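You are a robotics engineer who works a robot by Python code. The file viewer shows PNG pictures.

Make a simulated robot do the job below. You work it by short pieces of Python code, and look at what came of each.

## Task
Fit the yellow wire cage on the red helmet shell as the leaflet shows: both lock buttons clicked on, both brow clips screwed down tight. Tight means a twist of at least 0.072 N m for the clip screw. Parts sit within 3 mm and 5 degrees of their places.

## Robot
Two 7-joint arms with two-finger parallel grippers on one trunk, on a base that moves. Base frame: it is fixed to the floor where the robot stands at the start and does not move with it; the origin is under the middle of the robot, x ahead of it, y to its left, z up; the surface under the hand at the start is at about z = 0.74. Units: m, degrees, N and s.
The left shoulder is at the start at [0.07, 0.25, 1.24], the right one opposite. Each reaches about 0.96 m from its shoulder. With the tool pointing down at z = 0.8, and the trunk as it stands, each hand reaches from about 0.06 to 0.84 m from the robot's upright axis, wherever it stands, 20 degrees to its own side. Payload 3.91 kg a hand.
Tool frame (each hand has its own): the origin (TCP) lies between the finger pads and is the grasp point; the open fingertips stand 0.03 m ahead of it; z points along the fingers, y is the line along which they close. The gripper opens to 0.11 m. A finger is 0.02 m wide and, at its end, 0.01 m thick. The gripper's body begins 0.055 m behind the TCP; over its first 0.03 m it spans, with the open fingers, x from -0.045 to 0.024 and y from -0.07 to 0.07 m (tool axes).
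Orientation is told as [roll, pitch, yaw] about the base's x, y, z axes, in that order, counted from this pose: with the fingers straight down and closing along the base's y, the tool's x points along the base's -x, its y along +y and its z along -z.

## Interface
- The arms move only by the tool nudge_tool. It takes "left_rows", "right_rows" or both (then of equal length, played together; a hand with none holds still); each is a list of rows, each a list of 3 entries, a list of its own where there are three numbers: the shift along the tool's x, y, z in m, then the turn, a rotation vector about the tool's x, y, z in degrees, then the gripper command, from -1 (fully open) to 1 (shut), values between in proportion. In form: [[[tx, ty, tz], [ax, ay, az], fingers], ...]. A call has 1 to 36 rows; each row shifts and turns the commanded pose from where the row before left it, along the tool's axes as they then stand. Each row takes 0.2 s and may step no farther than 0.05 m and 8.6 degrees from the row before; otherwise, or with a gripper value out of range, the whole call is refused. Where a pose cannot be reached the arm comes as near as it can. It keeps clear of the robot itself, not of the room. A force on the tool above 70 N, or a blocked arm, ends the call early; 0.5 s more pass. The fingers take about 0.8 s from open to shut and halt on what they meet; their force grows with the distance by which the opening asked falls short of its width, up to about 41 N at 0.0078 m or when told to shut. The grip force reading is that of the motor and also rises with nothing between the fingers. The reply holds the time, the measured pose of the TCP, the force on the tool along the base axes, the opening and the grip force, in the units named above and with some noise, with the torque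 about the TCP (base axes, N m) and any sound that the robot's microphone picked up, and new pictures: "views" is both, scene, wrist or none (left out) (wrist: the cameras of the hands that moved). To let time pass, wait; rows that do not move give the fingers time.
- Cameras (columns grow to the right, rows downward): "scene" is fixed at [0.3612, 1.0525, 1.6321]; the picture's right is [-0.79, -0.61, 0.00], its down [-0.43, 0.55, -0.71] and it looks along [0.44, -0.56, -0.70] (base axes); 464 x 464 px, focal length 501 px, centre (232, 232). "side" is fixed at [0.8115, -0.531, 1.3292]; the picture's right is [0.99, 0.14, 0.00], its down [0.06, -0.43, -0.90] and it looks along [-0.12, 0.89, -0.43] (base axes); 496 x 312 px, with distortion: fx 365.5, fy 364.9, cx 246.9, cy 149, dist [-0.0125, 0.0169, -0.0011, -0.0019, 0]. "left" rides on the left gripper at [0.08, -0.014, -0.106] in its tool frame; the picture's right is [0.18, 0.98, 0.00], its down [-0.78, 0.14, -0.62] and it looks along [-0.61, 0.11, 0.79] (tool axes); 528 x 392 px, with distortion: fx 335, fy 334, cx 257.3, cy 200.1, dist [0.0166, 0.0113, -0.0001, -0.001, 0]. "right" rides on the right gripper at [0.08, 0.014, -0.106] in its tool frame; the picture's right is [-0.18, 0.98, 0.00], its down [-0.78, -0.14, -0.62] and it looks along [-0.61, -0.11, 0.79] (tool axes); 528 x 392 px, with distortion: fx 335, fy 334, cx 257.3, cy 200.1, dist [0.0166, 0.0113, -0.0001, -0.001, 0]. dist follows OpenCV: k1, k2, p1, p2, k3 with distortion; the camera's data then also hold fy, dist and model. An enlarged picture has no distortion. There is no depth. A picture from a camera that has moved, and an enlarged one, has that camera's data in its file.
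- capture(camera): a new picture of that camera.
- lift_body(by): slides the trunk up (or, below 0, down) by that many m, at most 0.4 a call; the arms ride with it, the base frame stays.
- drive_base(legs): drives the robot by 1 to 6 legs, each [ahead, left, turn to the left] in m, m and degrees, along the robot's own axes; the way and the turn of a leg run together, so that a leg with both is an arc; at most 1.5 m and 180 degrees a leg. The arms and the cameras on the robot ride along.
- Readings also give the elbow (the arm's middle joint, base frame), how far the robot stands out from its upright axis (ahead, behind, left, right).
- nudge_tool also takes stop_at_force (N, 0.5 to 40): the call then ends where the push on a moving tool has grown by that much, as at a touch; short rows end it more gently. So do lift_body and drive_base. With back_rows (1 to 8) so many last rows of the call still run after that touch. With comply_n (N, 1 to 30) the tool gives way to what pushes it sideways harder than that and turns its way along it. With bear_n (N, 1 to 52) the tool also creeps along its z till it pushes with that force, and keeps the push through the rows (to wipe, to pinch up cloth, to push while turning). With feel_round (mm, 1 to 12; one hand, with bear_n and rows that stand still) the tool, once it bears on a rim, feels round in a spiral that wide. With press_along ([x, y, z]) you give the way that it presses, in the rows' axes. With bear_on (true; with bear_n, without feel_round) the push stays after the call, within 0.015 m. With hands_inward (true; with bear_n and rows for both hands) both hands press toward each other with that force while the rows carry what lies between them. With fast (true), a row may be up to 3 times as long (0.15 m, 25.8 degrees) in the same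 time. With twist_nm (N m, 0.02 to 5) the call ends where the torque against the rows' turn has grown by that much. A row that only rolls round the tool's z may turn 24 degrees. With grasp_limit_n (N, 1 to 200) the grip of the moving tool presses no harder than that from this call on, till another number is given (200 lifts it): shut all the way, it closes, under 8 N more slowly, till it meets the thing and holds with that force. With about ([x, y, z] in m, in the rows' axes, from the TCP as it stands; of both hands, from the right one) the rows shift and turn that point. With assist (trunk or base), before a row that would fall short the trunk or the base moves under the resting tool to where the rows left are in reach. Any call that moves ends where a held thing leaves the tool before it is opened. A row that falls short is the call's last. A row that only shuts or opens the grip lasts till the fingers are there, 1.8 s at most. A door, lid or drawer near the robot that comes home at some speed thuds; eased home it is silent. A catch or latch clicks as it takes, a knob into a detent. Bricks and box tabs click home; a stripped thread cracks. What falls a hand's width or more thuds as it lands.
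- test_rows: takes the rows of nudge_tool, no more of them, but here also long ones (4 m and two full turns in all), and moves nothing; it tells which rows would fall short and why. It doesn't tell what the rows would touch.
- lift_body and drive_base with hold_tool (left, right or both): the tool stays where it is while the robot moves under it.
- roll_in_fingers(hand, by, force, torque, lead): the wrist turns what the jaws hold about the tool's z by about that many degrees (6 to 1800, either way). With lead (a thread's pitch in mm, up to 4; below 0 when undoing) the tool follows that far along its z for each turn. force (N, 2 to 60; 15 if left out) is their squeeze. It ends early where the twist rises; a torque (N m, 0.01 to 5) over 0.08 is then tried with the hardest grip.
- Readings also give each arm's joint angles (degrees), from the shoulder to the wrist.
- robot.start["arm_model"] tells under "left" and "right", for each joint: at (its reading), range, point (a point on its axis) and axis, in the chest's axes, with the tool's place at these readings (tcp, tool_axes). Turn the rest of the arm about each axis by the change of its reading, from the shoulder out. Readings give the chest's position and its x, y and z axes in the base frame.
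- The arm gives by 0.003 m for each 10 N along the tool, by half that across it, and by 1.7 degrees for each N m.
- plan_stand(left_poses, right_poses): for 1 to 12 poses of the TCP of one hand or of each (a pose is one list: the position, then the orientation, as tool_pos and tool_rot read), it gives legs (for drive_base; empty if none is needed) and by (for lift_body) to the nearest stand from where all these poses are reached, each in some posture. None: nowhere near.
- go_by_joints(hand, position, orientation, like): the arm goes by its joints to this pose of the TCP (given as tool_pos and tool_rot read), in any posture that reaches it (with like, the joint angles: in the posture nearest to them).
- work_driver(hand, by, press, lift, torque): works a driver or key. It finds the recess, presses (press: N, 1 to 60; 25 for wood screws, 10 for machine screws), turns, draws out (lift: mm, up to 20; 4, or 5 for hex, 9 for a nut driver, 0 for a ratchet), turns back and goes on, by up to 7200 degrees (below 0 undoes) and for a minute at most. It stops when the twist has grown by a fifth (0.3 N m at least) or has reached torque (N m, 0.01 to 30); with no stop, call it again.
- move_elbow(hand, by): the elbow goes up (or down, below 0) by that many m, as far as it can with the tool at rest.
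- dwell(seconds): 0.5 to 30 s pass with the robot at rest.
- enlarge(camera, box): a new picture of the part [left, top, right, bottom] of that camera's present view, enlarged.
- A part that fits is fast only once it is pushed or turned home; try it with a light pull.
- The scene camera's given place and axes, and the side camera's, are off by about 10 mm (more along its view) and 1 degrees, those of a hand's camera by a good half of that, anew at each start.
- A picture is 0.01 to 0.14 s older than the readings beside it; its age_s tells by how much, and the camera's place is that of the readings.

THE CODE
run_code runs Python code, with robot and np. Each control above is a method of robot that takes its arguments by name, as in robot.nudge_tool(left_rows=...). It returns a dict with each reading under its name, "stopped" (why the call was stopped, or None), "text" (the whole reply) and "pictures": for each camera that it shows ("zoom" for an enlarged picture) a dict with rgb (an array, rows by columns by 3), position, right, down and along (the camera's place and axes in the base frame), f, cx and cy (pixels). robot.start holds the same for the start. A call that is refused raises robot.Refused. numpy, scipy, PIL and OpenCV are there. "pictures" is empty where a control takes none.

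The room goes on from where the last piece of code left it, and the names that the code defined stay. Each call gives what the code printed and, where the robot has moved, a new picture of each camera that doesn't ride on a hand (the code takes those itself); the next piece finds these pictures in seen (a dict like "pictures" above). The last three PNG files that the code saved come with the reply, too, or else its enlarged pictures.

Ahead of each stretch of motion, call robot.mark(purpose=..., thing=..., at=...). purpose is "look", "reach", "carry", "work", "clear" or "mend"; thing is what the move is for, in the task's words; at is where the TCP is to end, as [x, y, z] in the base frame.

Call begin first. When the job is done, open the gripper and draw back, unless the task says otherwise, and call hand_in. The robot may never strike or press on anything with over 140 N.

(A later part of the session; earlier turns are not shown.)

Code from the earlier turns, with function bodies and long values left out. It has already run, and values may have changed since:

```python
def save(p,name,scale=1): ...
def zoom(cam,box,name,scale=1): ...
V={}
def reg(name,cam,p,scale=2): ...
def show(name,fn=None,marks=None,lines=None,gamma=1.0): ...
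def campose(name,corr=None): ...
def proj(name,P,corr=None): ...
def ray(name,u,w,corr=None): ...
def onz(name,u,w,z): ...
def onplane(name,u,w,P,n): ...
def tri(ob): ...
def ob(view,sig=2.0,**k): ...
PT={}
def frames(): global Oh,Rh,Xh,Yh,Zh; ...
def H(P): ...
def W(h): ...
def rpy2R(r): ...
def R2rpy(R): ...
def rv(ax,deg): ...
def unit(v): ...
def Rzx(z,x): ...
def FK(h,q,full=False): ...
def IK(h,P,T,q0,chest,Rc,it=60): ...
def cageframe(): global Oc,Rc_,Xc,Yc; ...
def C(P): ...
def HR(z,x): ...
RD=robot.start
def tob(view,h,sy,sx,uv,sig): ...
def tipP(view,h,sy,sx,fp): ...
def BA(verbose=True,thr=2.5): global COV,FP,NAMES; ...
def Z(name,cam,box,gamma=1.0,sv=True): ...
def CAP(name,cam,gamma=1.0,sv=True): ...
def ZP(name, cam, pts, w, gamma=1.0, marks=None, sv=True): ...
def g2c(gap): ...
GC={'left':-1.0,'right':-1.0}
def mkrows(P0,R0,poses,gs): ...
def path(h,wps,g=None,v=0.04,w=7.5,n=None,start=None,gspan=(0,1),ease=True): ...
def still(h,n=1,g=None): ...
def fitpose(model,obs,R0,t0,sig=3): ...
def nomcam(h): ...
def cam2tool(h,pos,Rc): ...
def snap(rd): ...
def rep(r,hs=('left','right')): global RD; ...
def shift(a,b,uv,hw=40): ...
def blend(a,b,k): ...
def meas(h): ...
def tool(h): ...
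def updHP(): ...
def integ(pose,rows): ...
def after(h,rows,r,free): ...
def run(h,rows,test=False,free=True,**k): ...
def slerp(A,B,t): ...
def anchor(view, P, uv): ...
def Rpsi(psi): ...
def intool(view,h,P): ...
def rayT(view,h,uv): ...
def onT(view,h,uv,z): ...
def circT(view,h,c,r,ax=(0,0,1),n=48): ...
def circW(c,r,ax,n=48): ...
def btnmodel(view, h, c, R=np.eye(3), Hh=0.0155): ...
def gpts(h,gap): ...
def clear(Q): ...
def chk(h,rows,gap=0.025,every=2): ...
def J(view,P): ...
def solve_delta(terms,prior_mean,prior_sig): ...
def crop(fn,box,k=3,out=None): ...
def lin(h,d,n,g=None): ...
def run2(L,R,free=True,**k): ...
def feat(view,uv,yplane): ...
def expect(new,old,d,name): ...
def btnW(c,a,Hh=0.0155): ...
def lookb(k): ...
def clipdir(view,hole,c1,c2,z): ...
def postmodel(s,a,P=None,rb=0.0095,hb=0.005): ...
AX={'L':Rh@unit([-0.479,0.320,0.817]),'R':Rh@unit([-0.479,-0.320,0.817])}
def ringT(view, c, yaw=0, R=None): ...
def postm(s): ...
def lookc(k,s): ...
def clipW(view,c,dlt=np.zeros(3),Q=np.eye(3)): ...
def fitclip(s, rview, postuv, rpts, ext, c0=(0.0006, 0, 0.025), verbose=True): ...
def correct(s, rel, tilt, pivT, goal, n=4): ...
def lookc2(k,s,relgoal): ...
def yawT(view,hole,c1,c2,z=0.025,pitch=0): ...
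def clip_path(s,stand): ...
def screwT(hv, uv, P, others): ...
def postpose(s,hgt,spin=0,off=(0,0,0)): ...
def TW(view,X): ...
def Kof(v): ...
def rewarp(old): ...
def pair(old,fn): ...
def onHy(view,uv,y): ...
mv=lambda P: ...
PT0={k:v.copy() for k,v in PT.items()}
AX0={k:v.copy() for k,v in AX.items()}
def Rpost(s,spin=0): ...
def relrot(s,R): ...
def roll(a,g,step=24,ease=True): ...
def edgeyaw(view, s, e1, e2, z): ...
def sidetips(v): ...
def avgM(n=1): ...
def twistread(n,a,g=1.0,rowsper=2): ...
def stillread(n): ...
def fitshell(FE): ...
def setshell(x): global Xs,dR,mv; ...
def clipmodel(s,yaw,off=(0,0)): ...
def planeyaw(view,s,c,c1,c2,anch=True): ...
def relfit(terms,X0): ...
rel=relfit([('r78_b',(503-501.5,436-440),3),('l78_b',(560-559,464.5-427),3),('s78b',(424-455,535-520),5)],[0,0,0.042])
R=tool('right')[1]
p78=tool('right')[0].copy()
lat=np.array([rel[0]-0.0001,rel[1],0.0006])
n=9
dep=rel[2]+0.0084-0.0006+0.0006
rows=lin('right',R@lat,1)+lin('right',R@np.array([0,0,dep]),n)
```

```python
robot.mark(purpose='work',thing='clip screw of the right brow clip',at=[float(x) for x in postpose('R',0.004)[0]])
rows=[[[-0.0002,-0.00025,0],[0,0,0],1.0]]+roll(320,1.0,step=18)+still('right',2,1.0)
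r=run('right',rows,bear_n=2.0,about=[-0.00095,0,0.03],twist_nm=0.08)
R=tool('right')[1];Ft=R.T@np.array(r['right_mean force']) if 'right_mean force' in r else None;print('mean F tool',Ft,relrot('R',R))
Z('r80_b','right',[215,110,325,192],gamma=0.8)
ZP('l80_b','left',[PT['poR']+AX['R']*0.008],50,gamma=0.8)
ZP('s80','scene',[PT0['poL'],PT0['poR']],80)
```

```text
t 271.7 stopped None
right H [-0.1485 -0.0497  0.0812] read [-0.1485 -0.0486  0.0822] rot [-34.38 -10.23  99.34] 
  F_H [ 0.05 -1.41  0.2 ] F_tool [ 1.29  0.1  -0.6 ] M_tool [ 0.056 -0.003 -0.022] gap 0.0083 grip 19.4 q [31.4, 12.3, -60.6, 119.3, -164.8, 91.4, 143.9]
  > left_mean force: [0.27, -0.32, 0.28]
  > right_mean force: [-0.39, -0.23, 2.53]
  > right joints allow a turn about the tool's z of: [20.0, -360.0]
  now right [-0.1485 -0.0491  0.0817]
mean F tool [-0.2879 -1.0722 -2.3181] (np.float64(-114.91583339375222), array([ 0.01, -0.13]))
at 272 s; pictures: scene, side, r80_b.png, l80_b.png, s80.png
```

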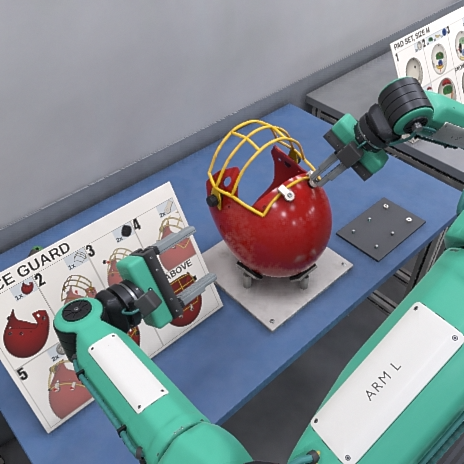

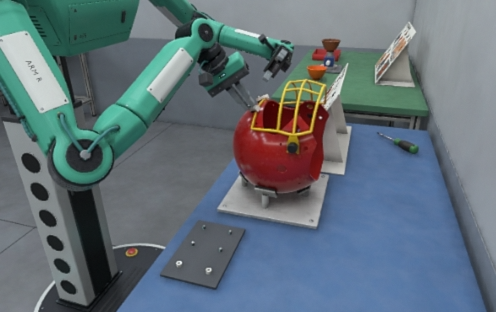

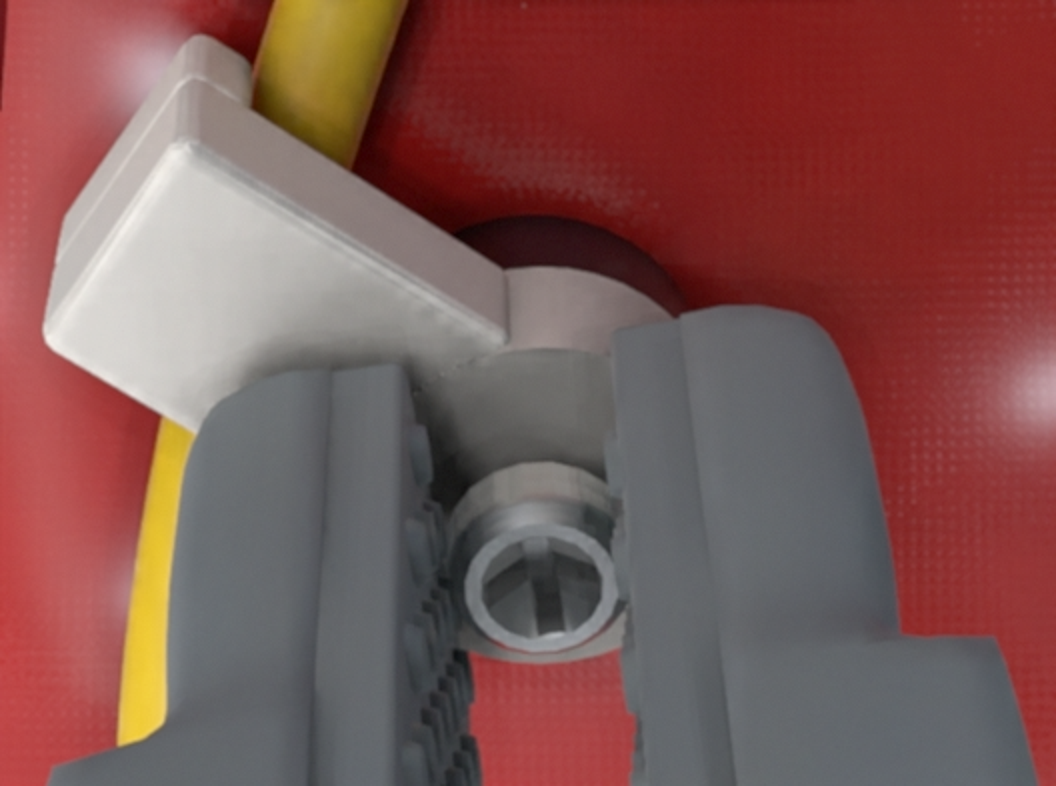

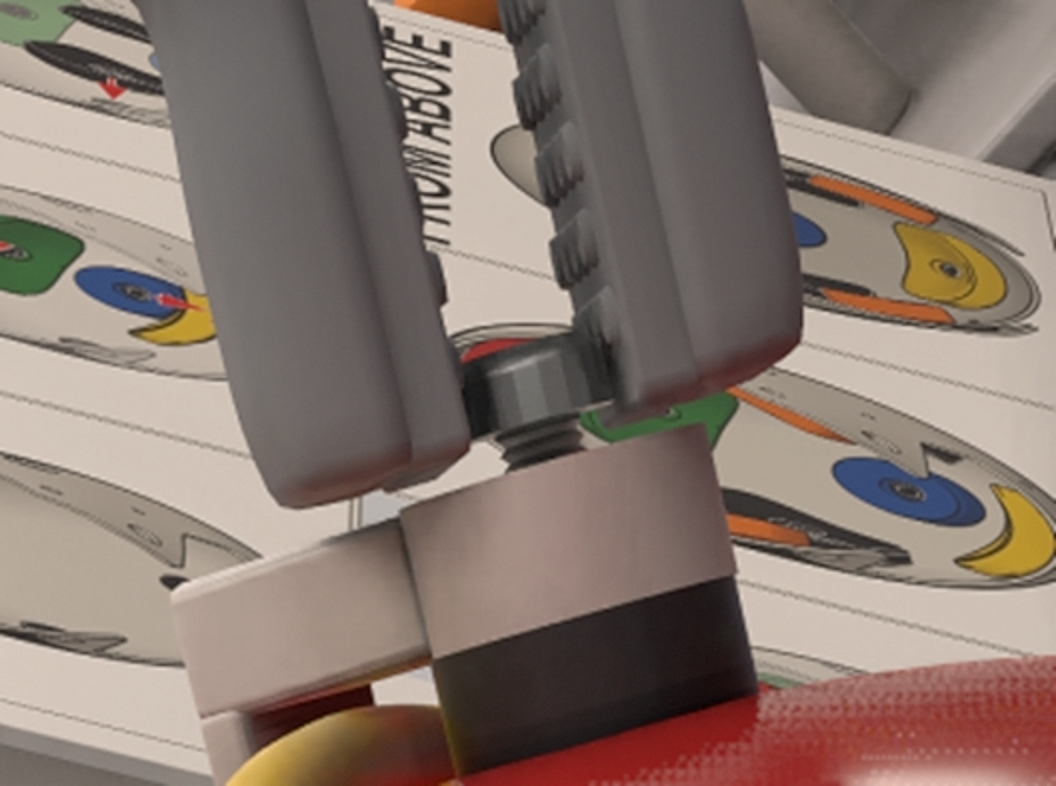

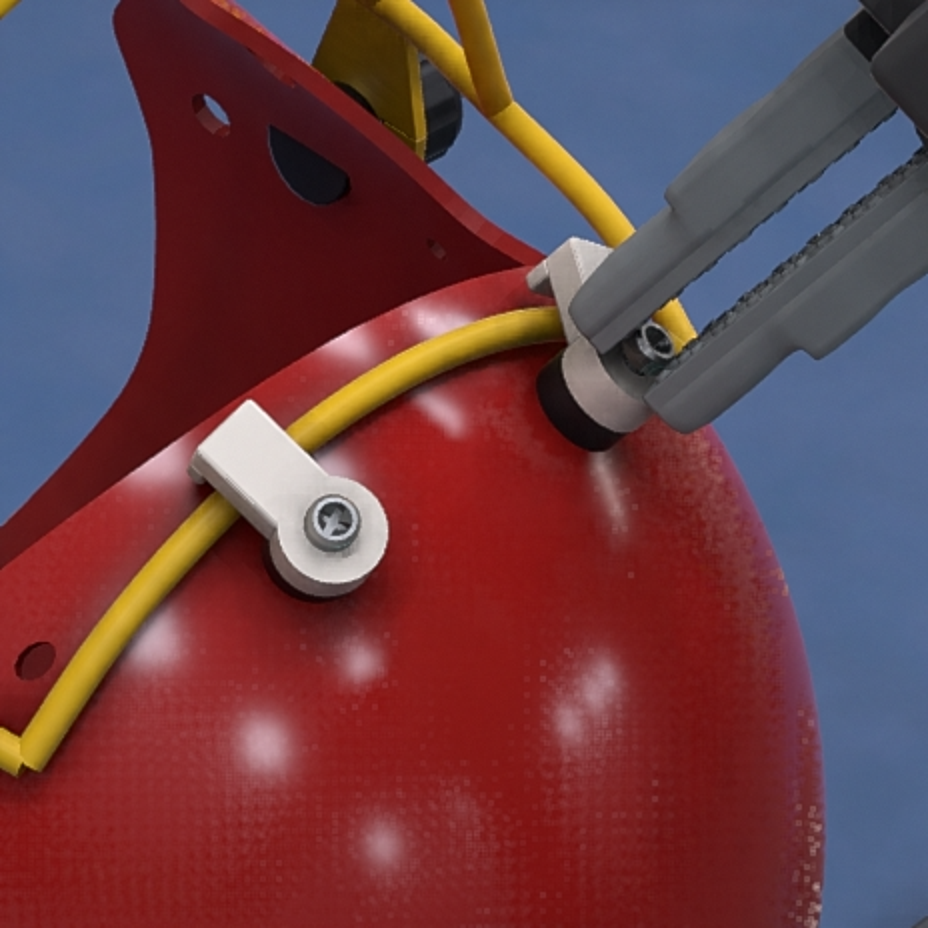

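```python
print('elbow',H(RD['right_elbow']) if 'right_elbow' in RD else [k for k in RD.keys()])
def back(shift,a):
    g=g2c(0.018)
    rows=still('right',1,g)+[[[float(x) for x in shift],[0,0,-6],g]]+roll(-(a-6),g)+still('right',1,g)
    return run('right',rows,free=False)
def look(n):
    Z(f'r{n}_a','right',[215,110,325,192],gamma=0.8);ZP(f'l{n}_b','left',[PT['poR']+AX['R']*0.008],50,gamma=0.8)
    print(relrot('R',V[f'r{n}_a']['hands']['right'][1]));sidetips(f'l{n}_b')
r=back([-0.001,-0.0002,-0.0021],335);look(81)
```

```text
elbow [-0.3313 -0.4318  0.0676]
t 276.6 stopped None
right H [-0.1504 -0.0506  0.0836] read [-0.1513 -0.0487  0.0826] rot [-28.   -23.12  77.14] 
  F_H [-0.1  -0.02 -0.8 ] F_tool [0.33 0.43 0.6 ] M_tool [ 0.026  0.025 -0.026] gap 0.0179 grip 0.1 q [103.2, 4.4, -130.2, 119.7, -144.5, 52.9, -118.0]
  > right joints allow a turn about the tool's z of: [360.0, -90.0]
  now right [-0.1508 -0.0497  0.0831]
(np.float64(-90.06901586162756), array([-0.16, -0.23]))
{'-1-1': array([323., 445.]), '-11': array([433., 431.]), '1-1': array([644., 346.]), '11': array([744., 335.])}
[[ 5.42 16.21  4.37]
 [-0.67 -4.99 18.92]]
at 277 s; pictures: scene, side, r81_a.png, l81_b.png
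```

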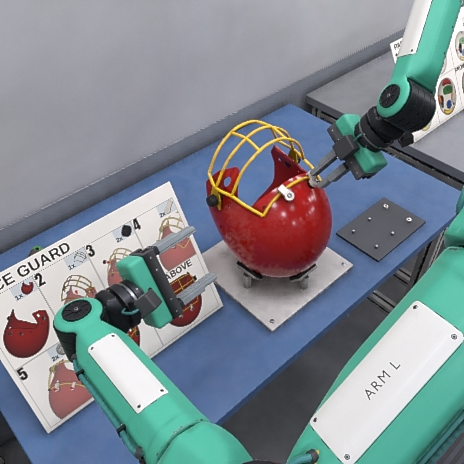

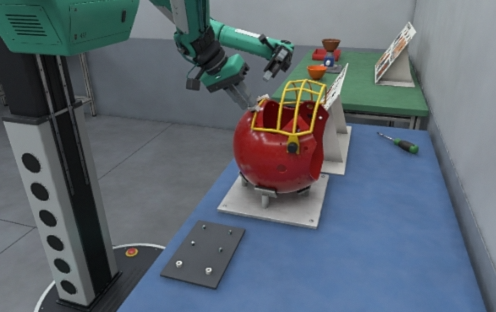

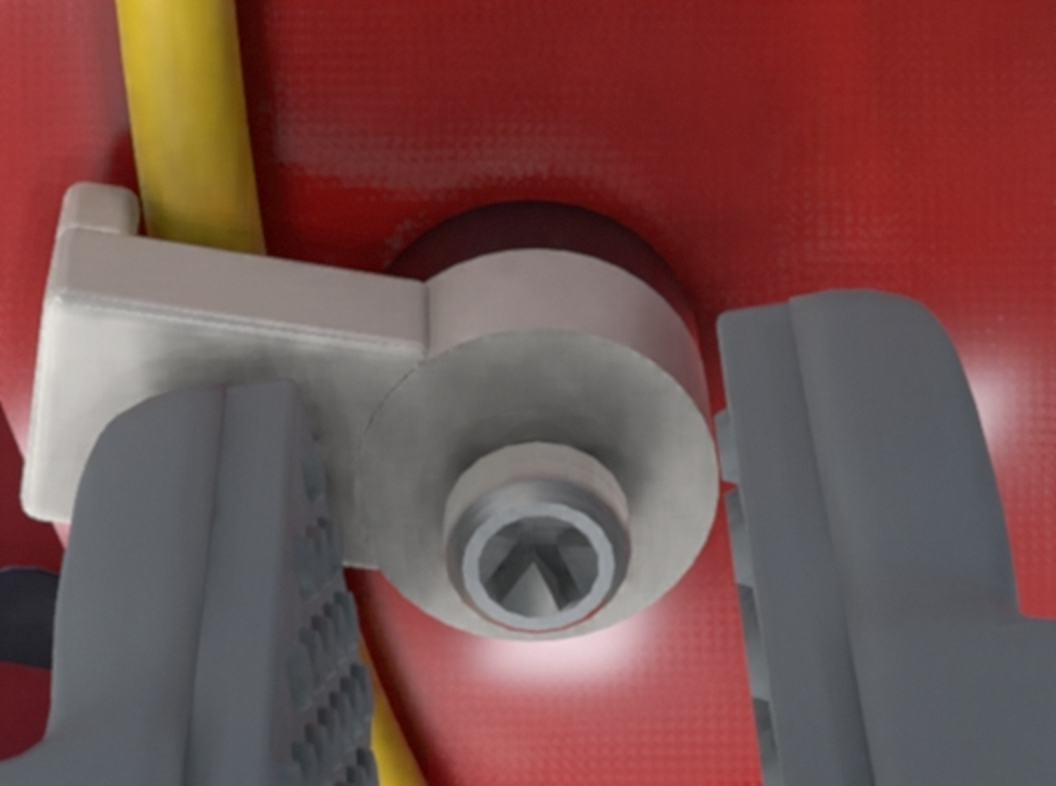

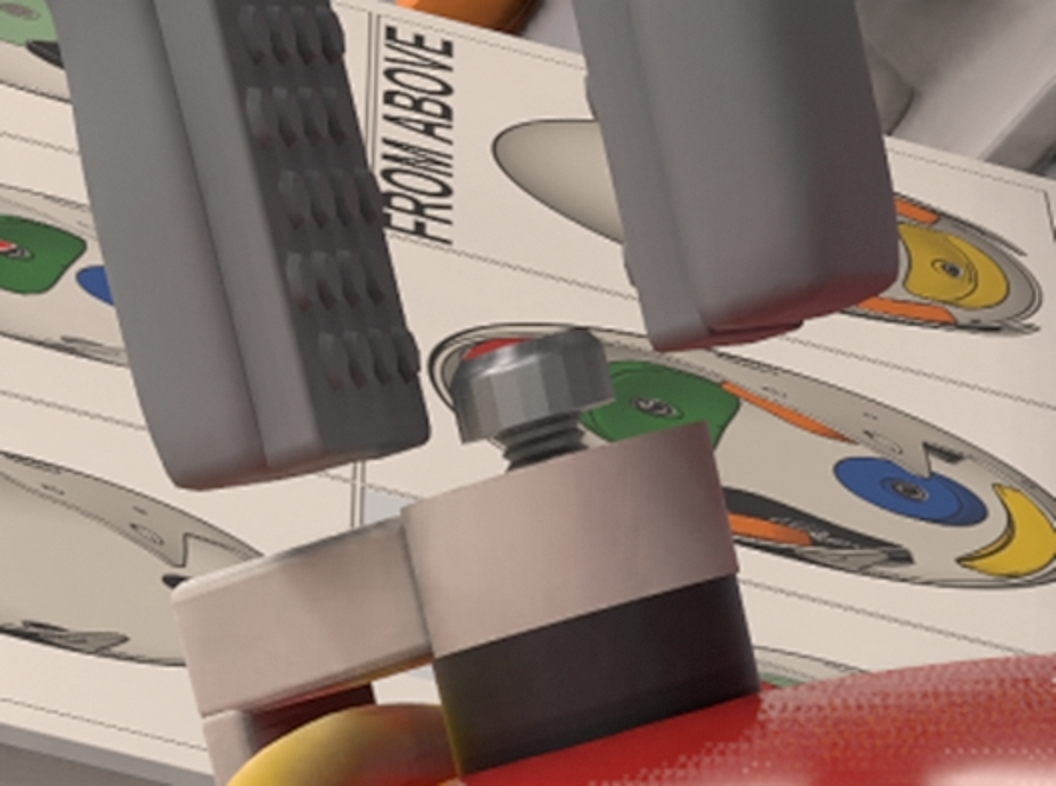

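```python
def stroke(X,a,step=18,tw=0.05):
    r=run('right',still('right',1,1.0),grasp_limit_n=7,free=False)
    r=run('right',roll(a,1.0,step=step)+still('right',2,1.0),bear_n=2.0,about=[float(X[0]),float(X[1]),0.03],twist_nm=tw)
    R=tool('right')[1];Ft=R.T@np.array(r['right_mean force']) if 'right_mean force' in r else None;print('mean F tool',Ft,relrot('R',R));return r,Ft
X=onT('r81_a','right',(539,566),0.0269);print((X*1000).round(2))
r,Ft=stroke(X,335)
ZP('l82_c','left',[PT['poR']+AX['R']*0.008],50,gamma=0.8)
if not r['stopped']:
    r=back([X[0]+Ft[0]*0.0002,X[1]+Ft[1]*0.0002,Ft[2]*0.00035],335);look(82)
```

```text
[-0.59 -0.04 26.9 ]
t 277.6 stopped None
right H [-0.1504 -0.0506  0.084 ] read [-0.1513 -0.0487  0.083 ] rot [-28.04 -23.18  77.16] 
  F_H [ 0.16  0.84 -0.7 ] F_tool [-0.5   0.36  0.92] M_tool [-0.004 -0.016  0.011] gap 0.0076 grip 26.2 q [103.2, 4.4, -130.2, 119.8, -144.6, 52.9, -117.9]
  > left_mean force: [0.17, 0.1, 0.06]
  > right_mean force: [0.1, -0.26, -0.03]
  > right joints allow a turn about the tool's z of: [360.0, -90.0]
  now right [-0.1509 -0.0496  0.0835]
t 282.2 stopped None
right H [-0.1501 -0.0491  0.0827] read [-0.1504 -0.048   0.0827] rot [-34.65 -10.16  98.95] 
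  F_H [ 1.   -1.04  4.1 ] F_tool [ 0.57 -2.92 -3.17] M_tool [ 0.092 -0.008 -0.002] gap 0.0075 grip 26.5 q [31.5, 12.4, -61.2, 119.5, -165.3, 91.4, 144.7]
  > left_mean force: [-0.32, -0.11, -0.08]
  > right_mean force: [0.79, -0.65, 3.2]
  > right joints allow a turn about the tool's z of: [20.0, -360.0]
  now right [-0.1502 -0.0486  0.0827]
mean F tool [ 0.1883 -2.4267 -2.3157] (np.float64(-114.65526696249945), array([-0.44, -0.16]))
t 286.5 stopped None
right H [-0.1504 -0.0494  0.0821] read [-0.1502 -0.0472  0.0824] rot [-27.94 -23.33  77.16] 
  F_H [0.03 0.41 0.1 ] F_tool [-0.42  0.03  0.07] M_tool [-0.062  0.014 -0.002] gap 0.0185 grip 0.1 q [102.3, 4.9, -129.5, 119.4, -144.5, 53.3, -119.0]
  > right joints allow a turn about the tool's z of: [360.0, -90.0]
  now right [-0.1503 -0.0483  0.0823]
(np.float64(-89.99511084315714), array([-0.1 , -0.04]))
{'-1-1': array([338., 474.]), '-11': array([449., 460.]), '1-1': array([670., 372.]), '11': array([770., 361.])}
[[ 5.42 16.22  4.36]
 [-0.67 -4.99 18.9 ]]
at 287 s; pictures: scene, side, l82_c.png, r82_a.png, l82_b.png
```

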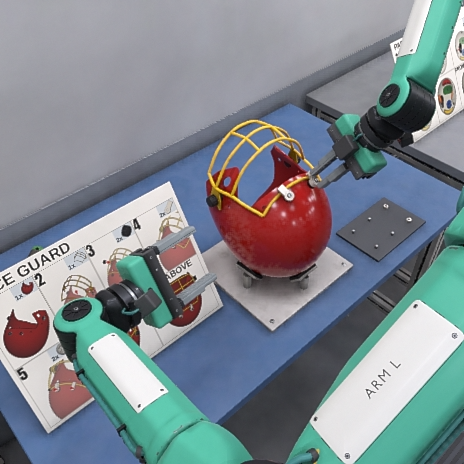

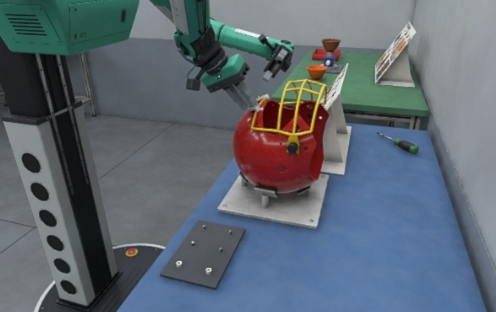

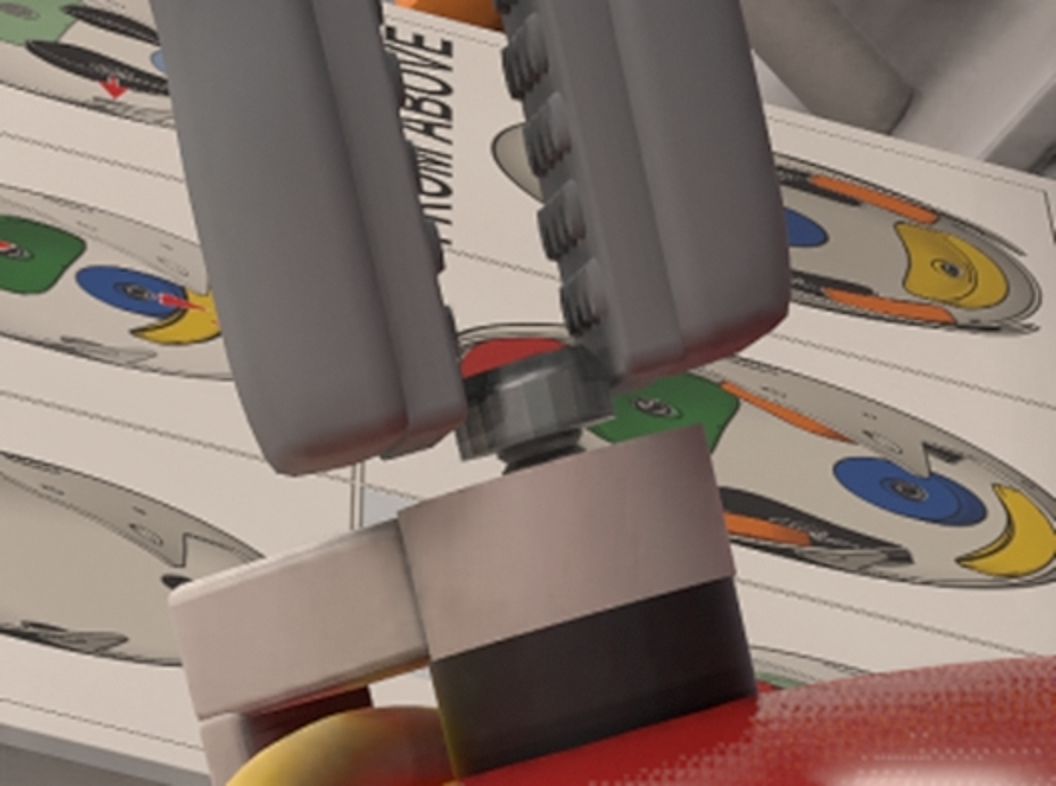

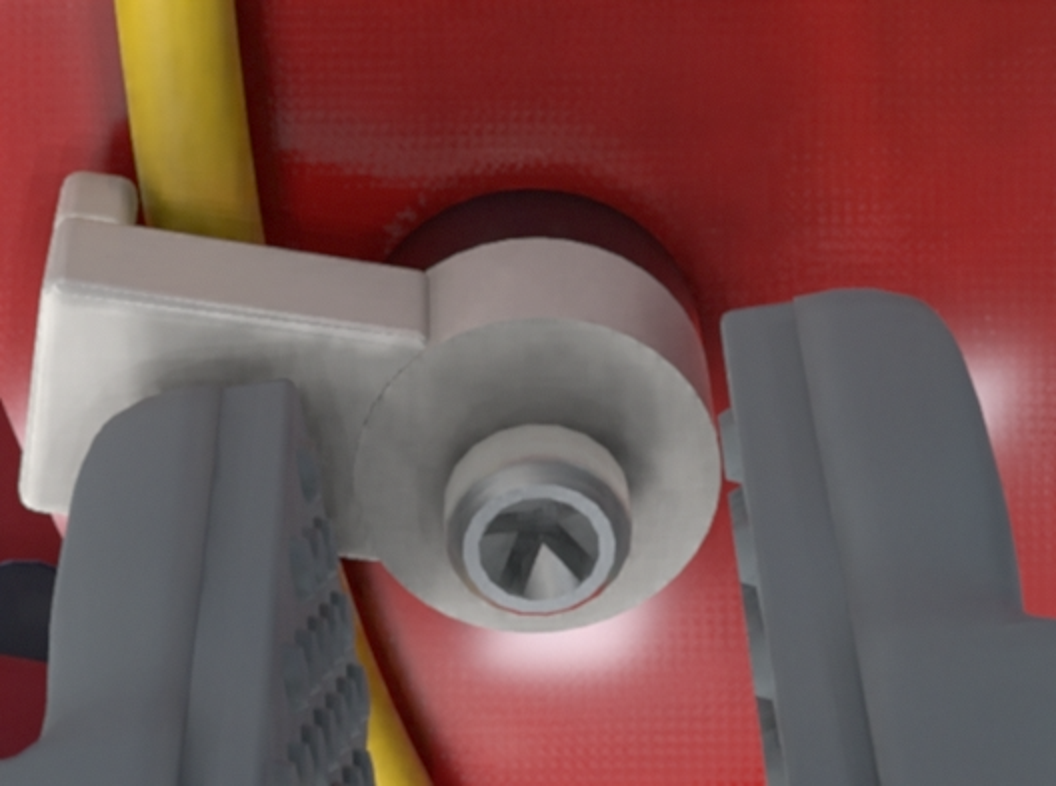

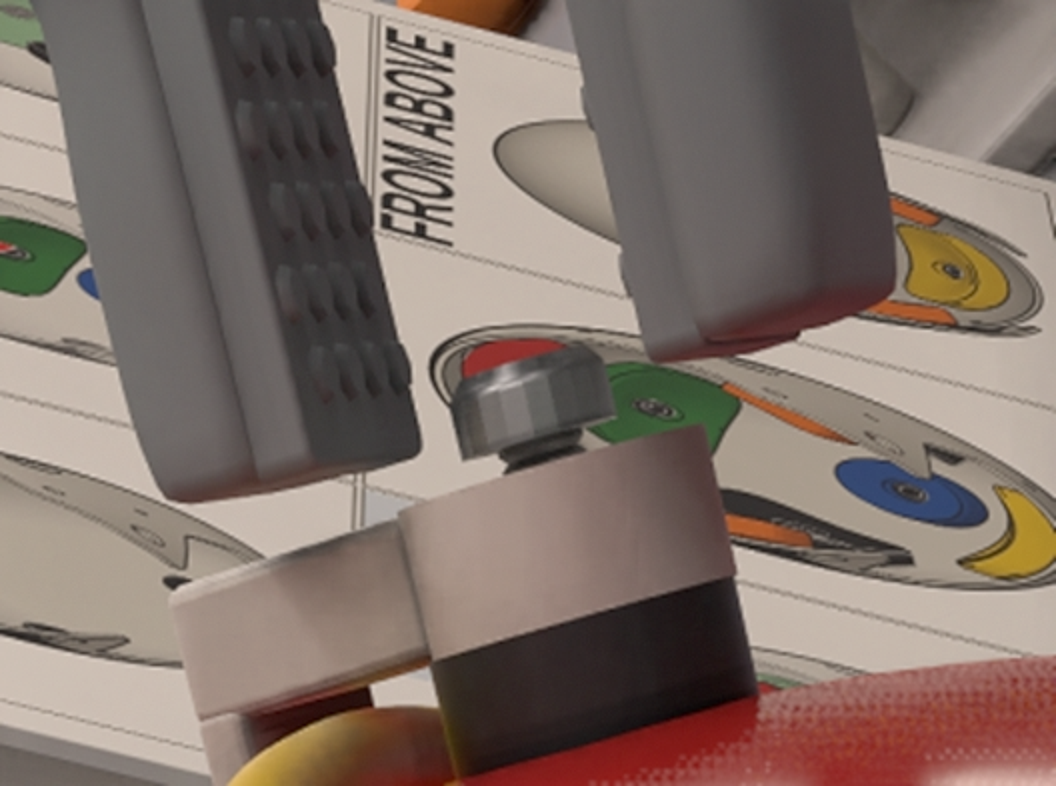

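```python
def stroke(X,a,dz=0.0,step=18,tw=0.05):
    pre=[[[0,0,float(dz)],[0,0,0],GC['right']]] if dz else []
    r=run('right',pre+still('right',1,1.0),grasp_limit_n=7,free=False)
    r=run('right',roll(a,1.0,step=step)+still('right',2,1.0),bear_n=2.0,about=[float(X[0]),float(X[1]),0.03],twist_nm=tw)
    R=tool('right')[1];Ft=R.T@np.array(r['right_mean force']) if 'right_mean force' in r else None;print('mean F tool',Ft,relrot('R',R));return r,Ft
X=onT('r82_a','right',(539,549),0.0274);print((X*1000).round(2))
r,Ft=stroke(X,335,dz=0.0006)
ZP('l83_c','left',[PT['poR']+AX['R']*0.008],50,gamma=0.8)
if not r['stopped']:
    r=back([X[0]+Ft[0]*0.0002,X[1]+Ft[1]*0.0002,Ft[2]*0.00035],335);look(83)
```

```text
[ 0.03  0.07 27.4 ]
t 287.7 stopped None
right H [-0.1486 -0.0487  0.0826] read [-0.1499 -0.0469  0.0836] rot [-27.82 -23.3   77.15] 
  F_H [-0.57 -0.2   0.2 ] F_tool [ 0.13  0.37 -0.51] M_tool [-0.01   0.04  -0.017] gap 0.0084 grip 5.4 q [102.2, 4.9, -129.6, 119.3, -144.5, 53.2, -119.0]
  > right joints allow a turn about the tool's z of: [360.0, -90.0]
  now right [-0.1493 -0.0478  0.0831]
t 292.3 stopped None
right H [-0.1497 -0.049   0.081 ] read [-0.1502 -0.0473  0.0823] rot [-34.49 -10.5   99.37] 
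  F_H [0.91 1.18 2.9 ] F_tool [-1.32 -2.56 -1.52] M_tool [ 0.06  -0.02  -0.012] gap 0.0083 grip 5.0 q [31.1, 12.2, -60.7, 119.2, -165.2, 91.0, 144.0]
  > left_mean force: [-0.03, -0.12, -0.21]
  > right_mean force: [1.24, 1.83, 3.35]
  > right joints allow a turn about the tool's z of: [20.0, -360.0]
  now right [-0.1499 -0.0481  0.0817]
mean F tool [-2.1842 -2.9567 -1.6112] (np.float64(-114.79442465990807), array([-0.09,  0.14]))
t 296.6 stopped None
right H [-0.1486 -0.048   0.0819] read [-0.1502 -0.0473  0.083 ] rot [-27.94 -23.19  77.27] 
  F_H [0.05 0.31 0.  ] F_tool [-0.29  0.03  0.12] M_tool [0.014 0.009 0.038] gap 0.0182 grip 0.1 q [102.1, 5.1, -129.3, 119.3, -144.3, 53.3, -119.4]
  > right joints allow a turn about the tool's z of: [360.0, -90.0]
  now right [-0.1494 -0.0476  0.0825]
(np.float64(-90.1451467585428), array([-0.05, -0.11]))
{'-1-1': array([321., 506.]), '-11': array([431., 490.]), '1-1': array([647., 406.]), '11': array([747., 393.])}
[[ 5.41 16.21  4.4 ]
 [-0.75 -4.97 18.86]]
at 297 s; pictures: scene, side, l83_c.png, r83_a.png, l83_b.png
```

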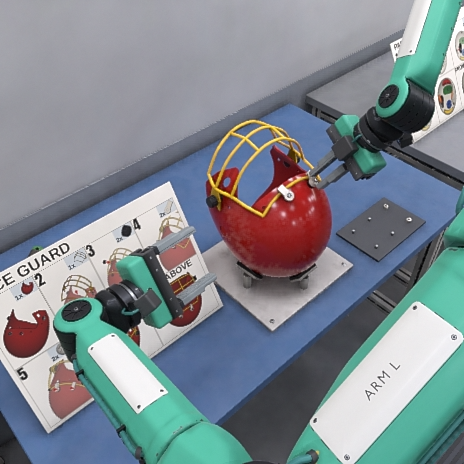

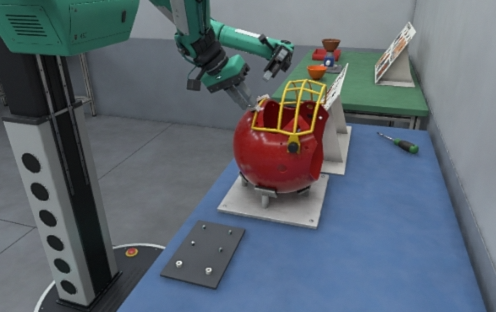

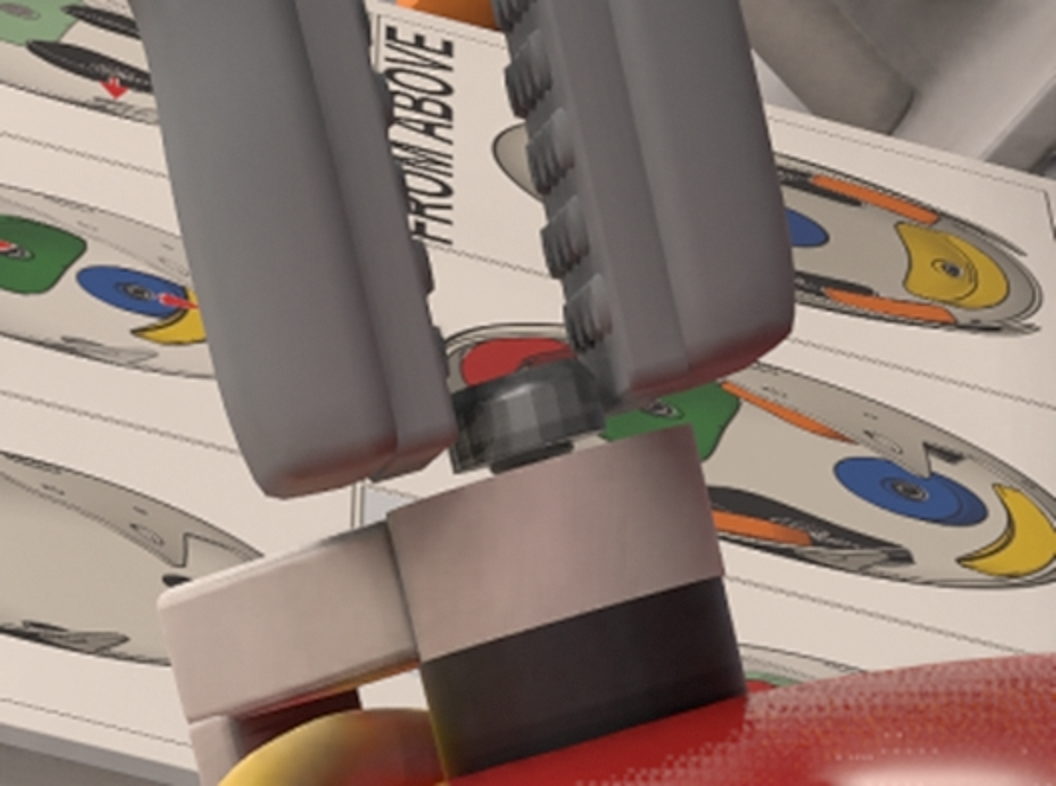

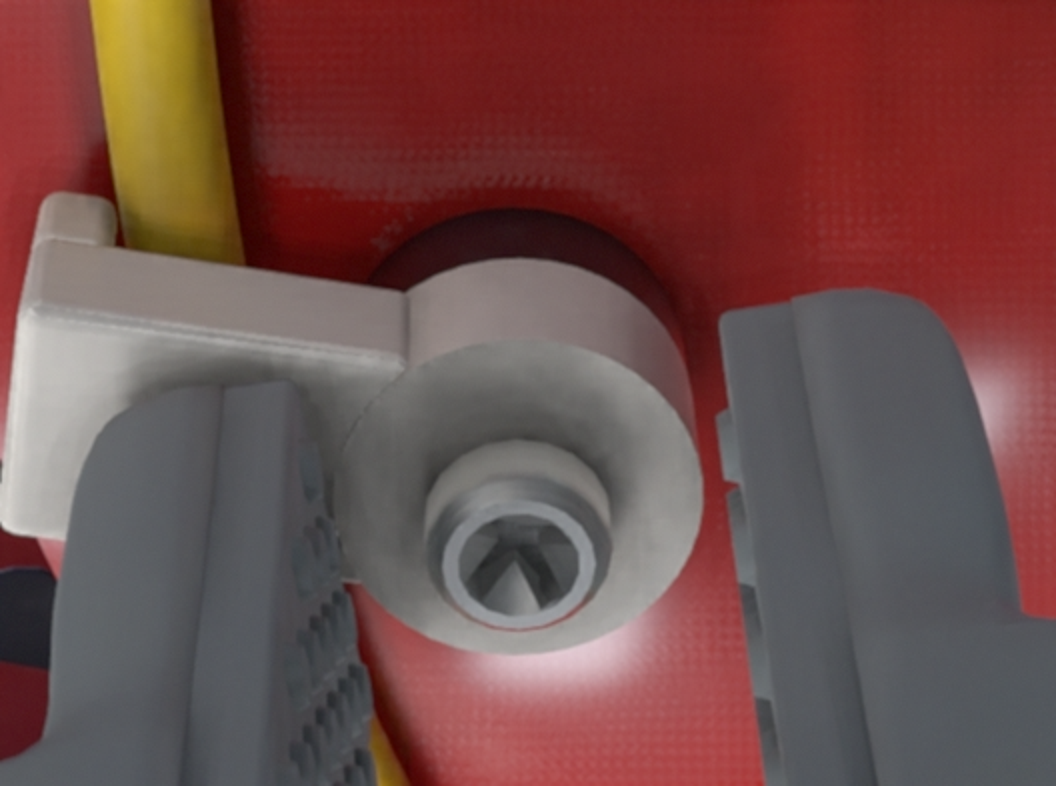

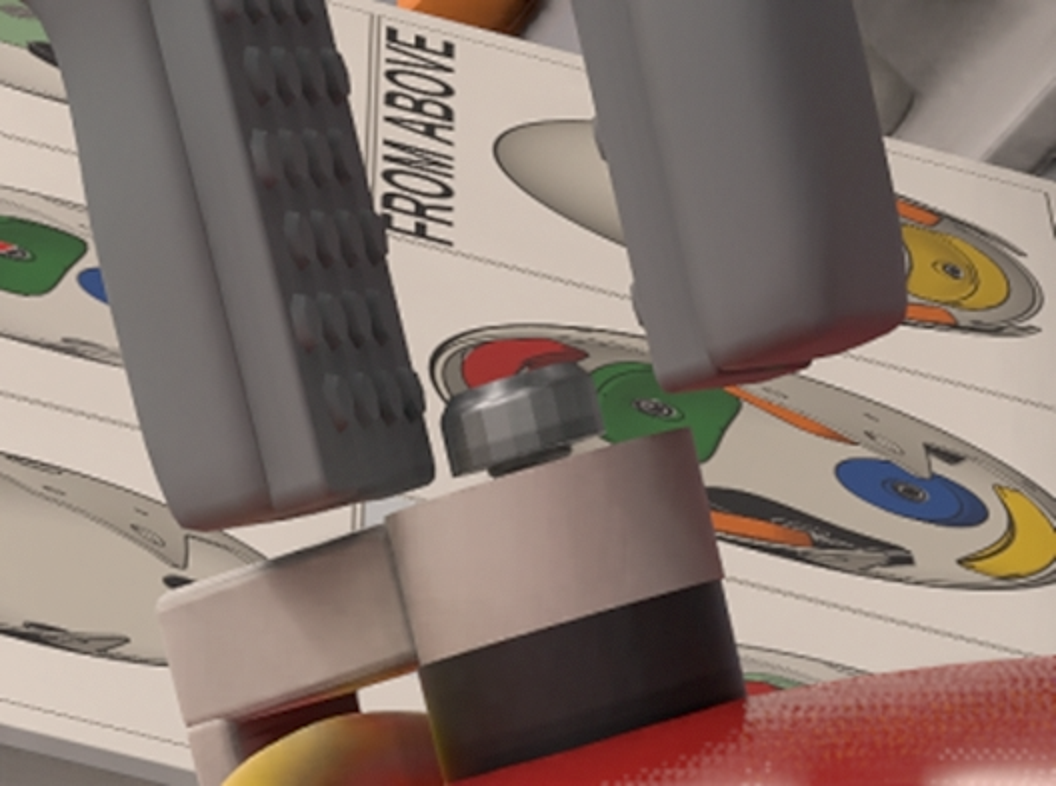

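```python
X=onT('r83_a','right',(518,565),0.0263);print((X*1000).round(2));yw=edgeyaw('r83_a','R',(403,364),(35,307),0.0314);print('clip yaw',yw)
r=run('right',[[[float(X[0]),float(X[1]),-0.0002],[0,0,0],GC['right']]]+still('right',1,1.0),grasp_limit_n=7,free=False)
r=run('right',roll(285,1.0,step=16)+still('right',2,1.0),bear_n=1.5,twist_nm=0.05)
R=tool('right')[1];Ft=R.T@np.array(r['right_mean force']) if 'right_mean force' in r else None;print('mean F tool',Ft,relrot('R',R))
ZP('l84_c','left',[PT['poR']+AX['R']*0.008],50,gamma=0.8)
if not r['stopped']:
    robot.mark(purpose='mend',thing='right brow clip',at=[float(x) for x in postpose('R',-0.001)[0]])
    g=g2c(0.024);a=(relrot('R',R)[0]%360)-yw[1]
    rows=still('right',1,g2c(0.018))+[[[Ft[0]*0.0002,Ft[1]*0.0002,Ft[2]*0.00035-0.001],[0,0,-6],g]]+roll(-(a-6),g)+[[[0,0,0.002],[0,0,0],g],[[0,0,0.003],[0,0,0],g],[[0,0,0.001],[0,0,0],g]]+still('right',2,g)
    r=run('right',[[[float(x) for x in a_],b_,c_] for a_,b_,c_ in rows],free=False)
    Z('r84_a','right',[190,110,350,229],gamma=0.8);ZP('l84_b','left',[PT['poR']+AX['R']*0.008],50,gamma=0.8)
    print(relrot('R',V['r84_a']['hands']['right'][1]));sidetips('l84_b')
```

```text
[ 0.01 -0.97 26.3 ]
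clip yaw (np.float64(109.53), np.float64(19.39))
t 297.7 stopped None
right H [-0.1481 -0.0484  0.0828] read [-0.1494 -0.0481  0.0832] rot [-27.97 -23.33  77.18] 
  F_H [-1.12  0.    0.3 ] F_tool [-0.07  0.85 -0.78] M_tool [-0.051  0.006  0.009] gap 0.0074 grip 24.9 q [102.2, 5.2, -129.2, 119.4, -144.5, 53.3, -119.3]
  > right joints allow a turn about the tool's z of: [360.0, -80.0]
  now right [-0.1487 -0.0482  0.083 ]
t 302.3 stopped None
right H [-0.1476 -0.0483  0.0827] read [-0.149  -0.0465  0.0826] rot [-31.67  18.32 140.83] 
  F_H [1.27 1.44 3.2 ] F_tool [ 1.39 -3.13 -1.49] M_tool [ 0.04   0.047 -0.001] gap 0.0074 grip 24.6 q [31.2, 12.2, -60.6, 119.3, -165.2, 91.1, 93.8]
  > left_mean force: [0.27, -0.13, 0.4]
  > right_mean force: [0.95, 0.05, 1.88]
  > right joints allow a turn about the tool's z of: [70.0, -360.0]
  now right [-0.1483 -0.0474  0.0827]
mean F tool [ 1.2607 -1.3628 -0.9964] (np.float64(-164.85607902668045), array([-0.31,  0.15]))
t 305.8 stopped None
right H [-0.1446 -0.0474  0.0776] read [-0.1454 -0.0452  0.0773] rot [ 32.41 -16.2  -42.66] 
  F_H [-0.02  0.1  -0.1 ] F_tool [0.09 0.02 0.1 ] M_tool [-0.007 -0.025  0.012] gap 0.0237 grip 0.0 q [84.8, 15.2, -112.9, 118.6, -145.1, 65.4, -30.4]
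  > left_mean force: [0.43, -0.58, 0.33]
  > right_mean force: [-0.4, 0.1, -0.25]
  > right joints allow a turn about the tool's z of: [250.0, -190.0]
  now right [-0.145  -0.0463  0.0775]
(np.float64(19.159641129036373), array([-0.25, -0.14]))
{'-1-1': array([543., 570.]), '-11': array([802., 490.]), '1-1': array([279., 634.]), '11': array([540., 553.])}
[[ 13.43 -10.38   4.3 ]
 [ -4.16   2.5   18.63]]
at 306 s; pictures: scene, side, l84_c.png, r84_a.png, l84_b.png
```

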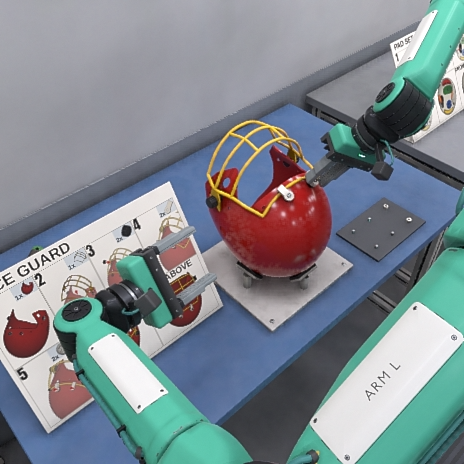

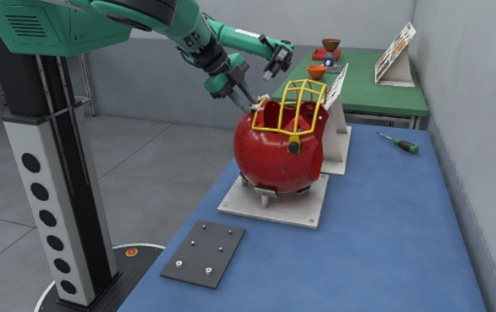

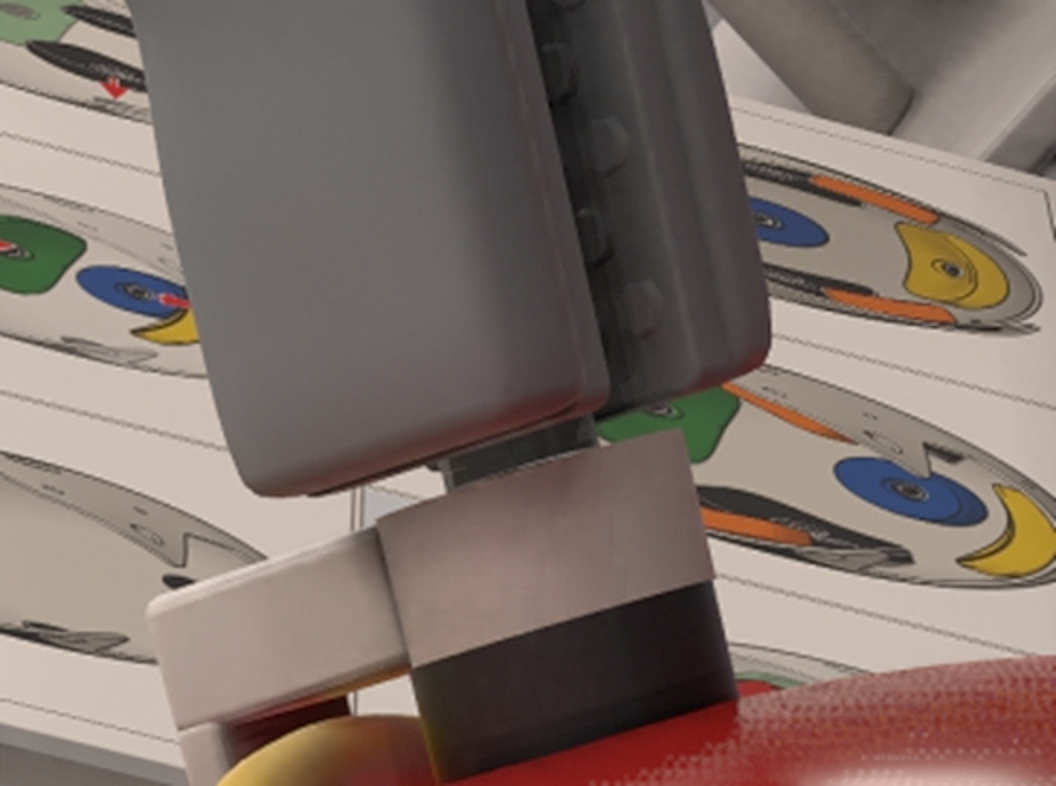

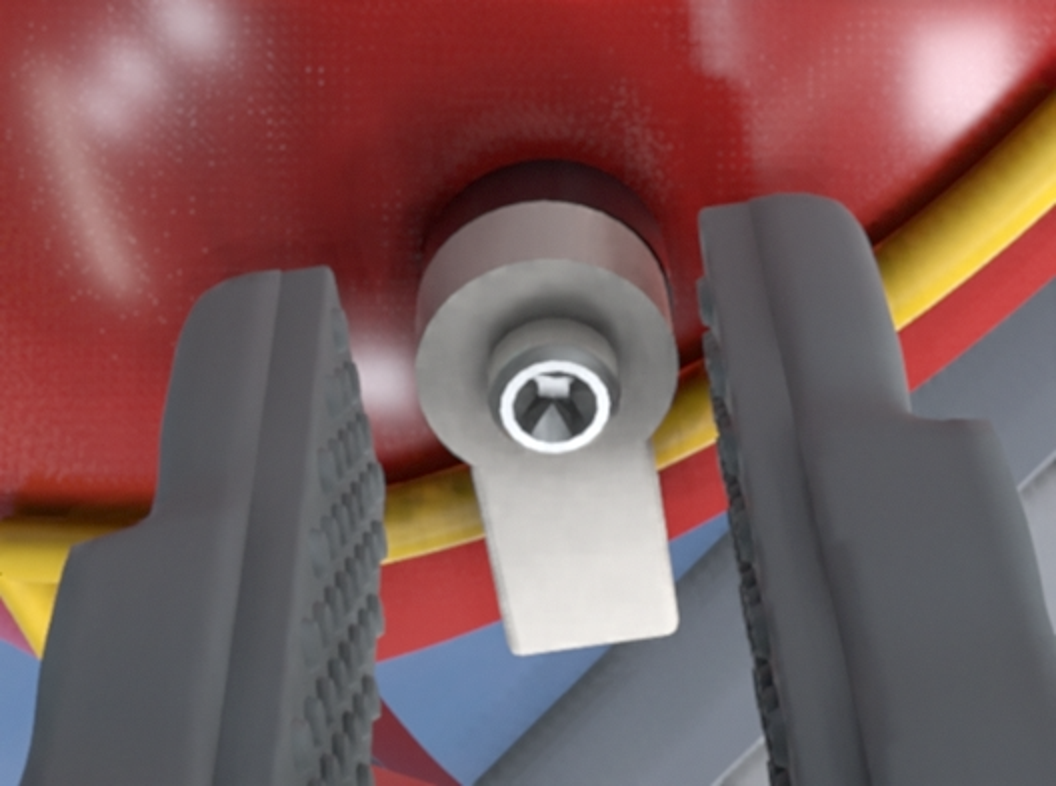

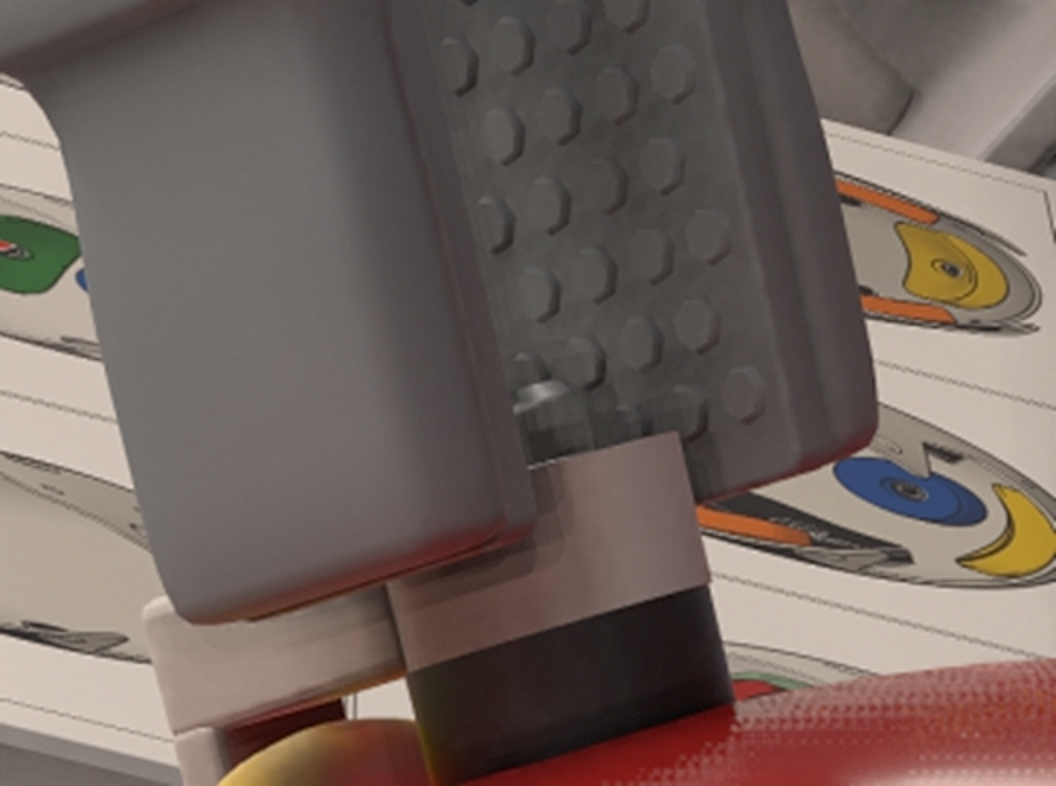

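```python
v='r84_a'
print('ring',(onT(v,'right',(547.5,375),0.0264)*1000).round(2),'head',(onT(v,'right',(555,407),0.022)*1000).round(2))
yawT(v,(547.5,375),(513,657),(680,633),0.0264);print(edgeyaw(v,'R',(473,466),(512,650),0.0264),edgeyaw(v,'R',(654,445),(678,625),0.0264))
ZP('s84','scene',[PT0['poL'],PT0['poR']],80)
ZP('d84b','side',[PT0['poL']+AX0['L']*0.008],20,gamma=0.7)
```

```text
ring [ 0.77  1.   26.4 ] head [ 0.95  1.4  22.  ]
r84_a hole [ 0.771   0.9975 26.4   ] len 24.171966818867826 yaw in tool -0.46558552173935236 by end edge -1.0588818760401646
(np.float64(-0.54), np.float64(18.62)) (np.float64(0.25), np.float64(19.41))
at 306 s; pictures: s84.png, d84b.png
```

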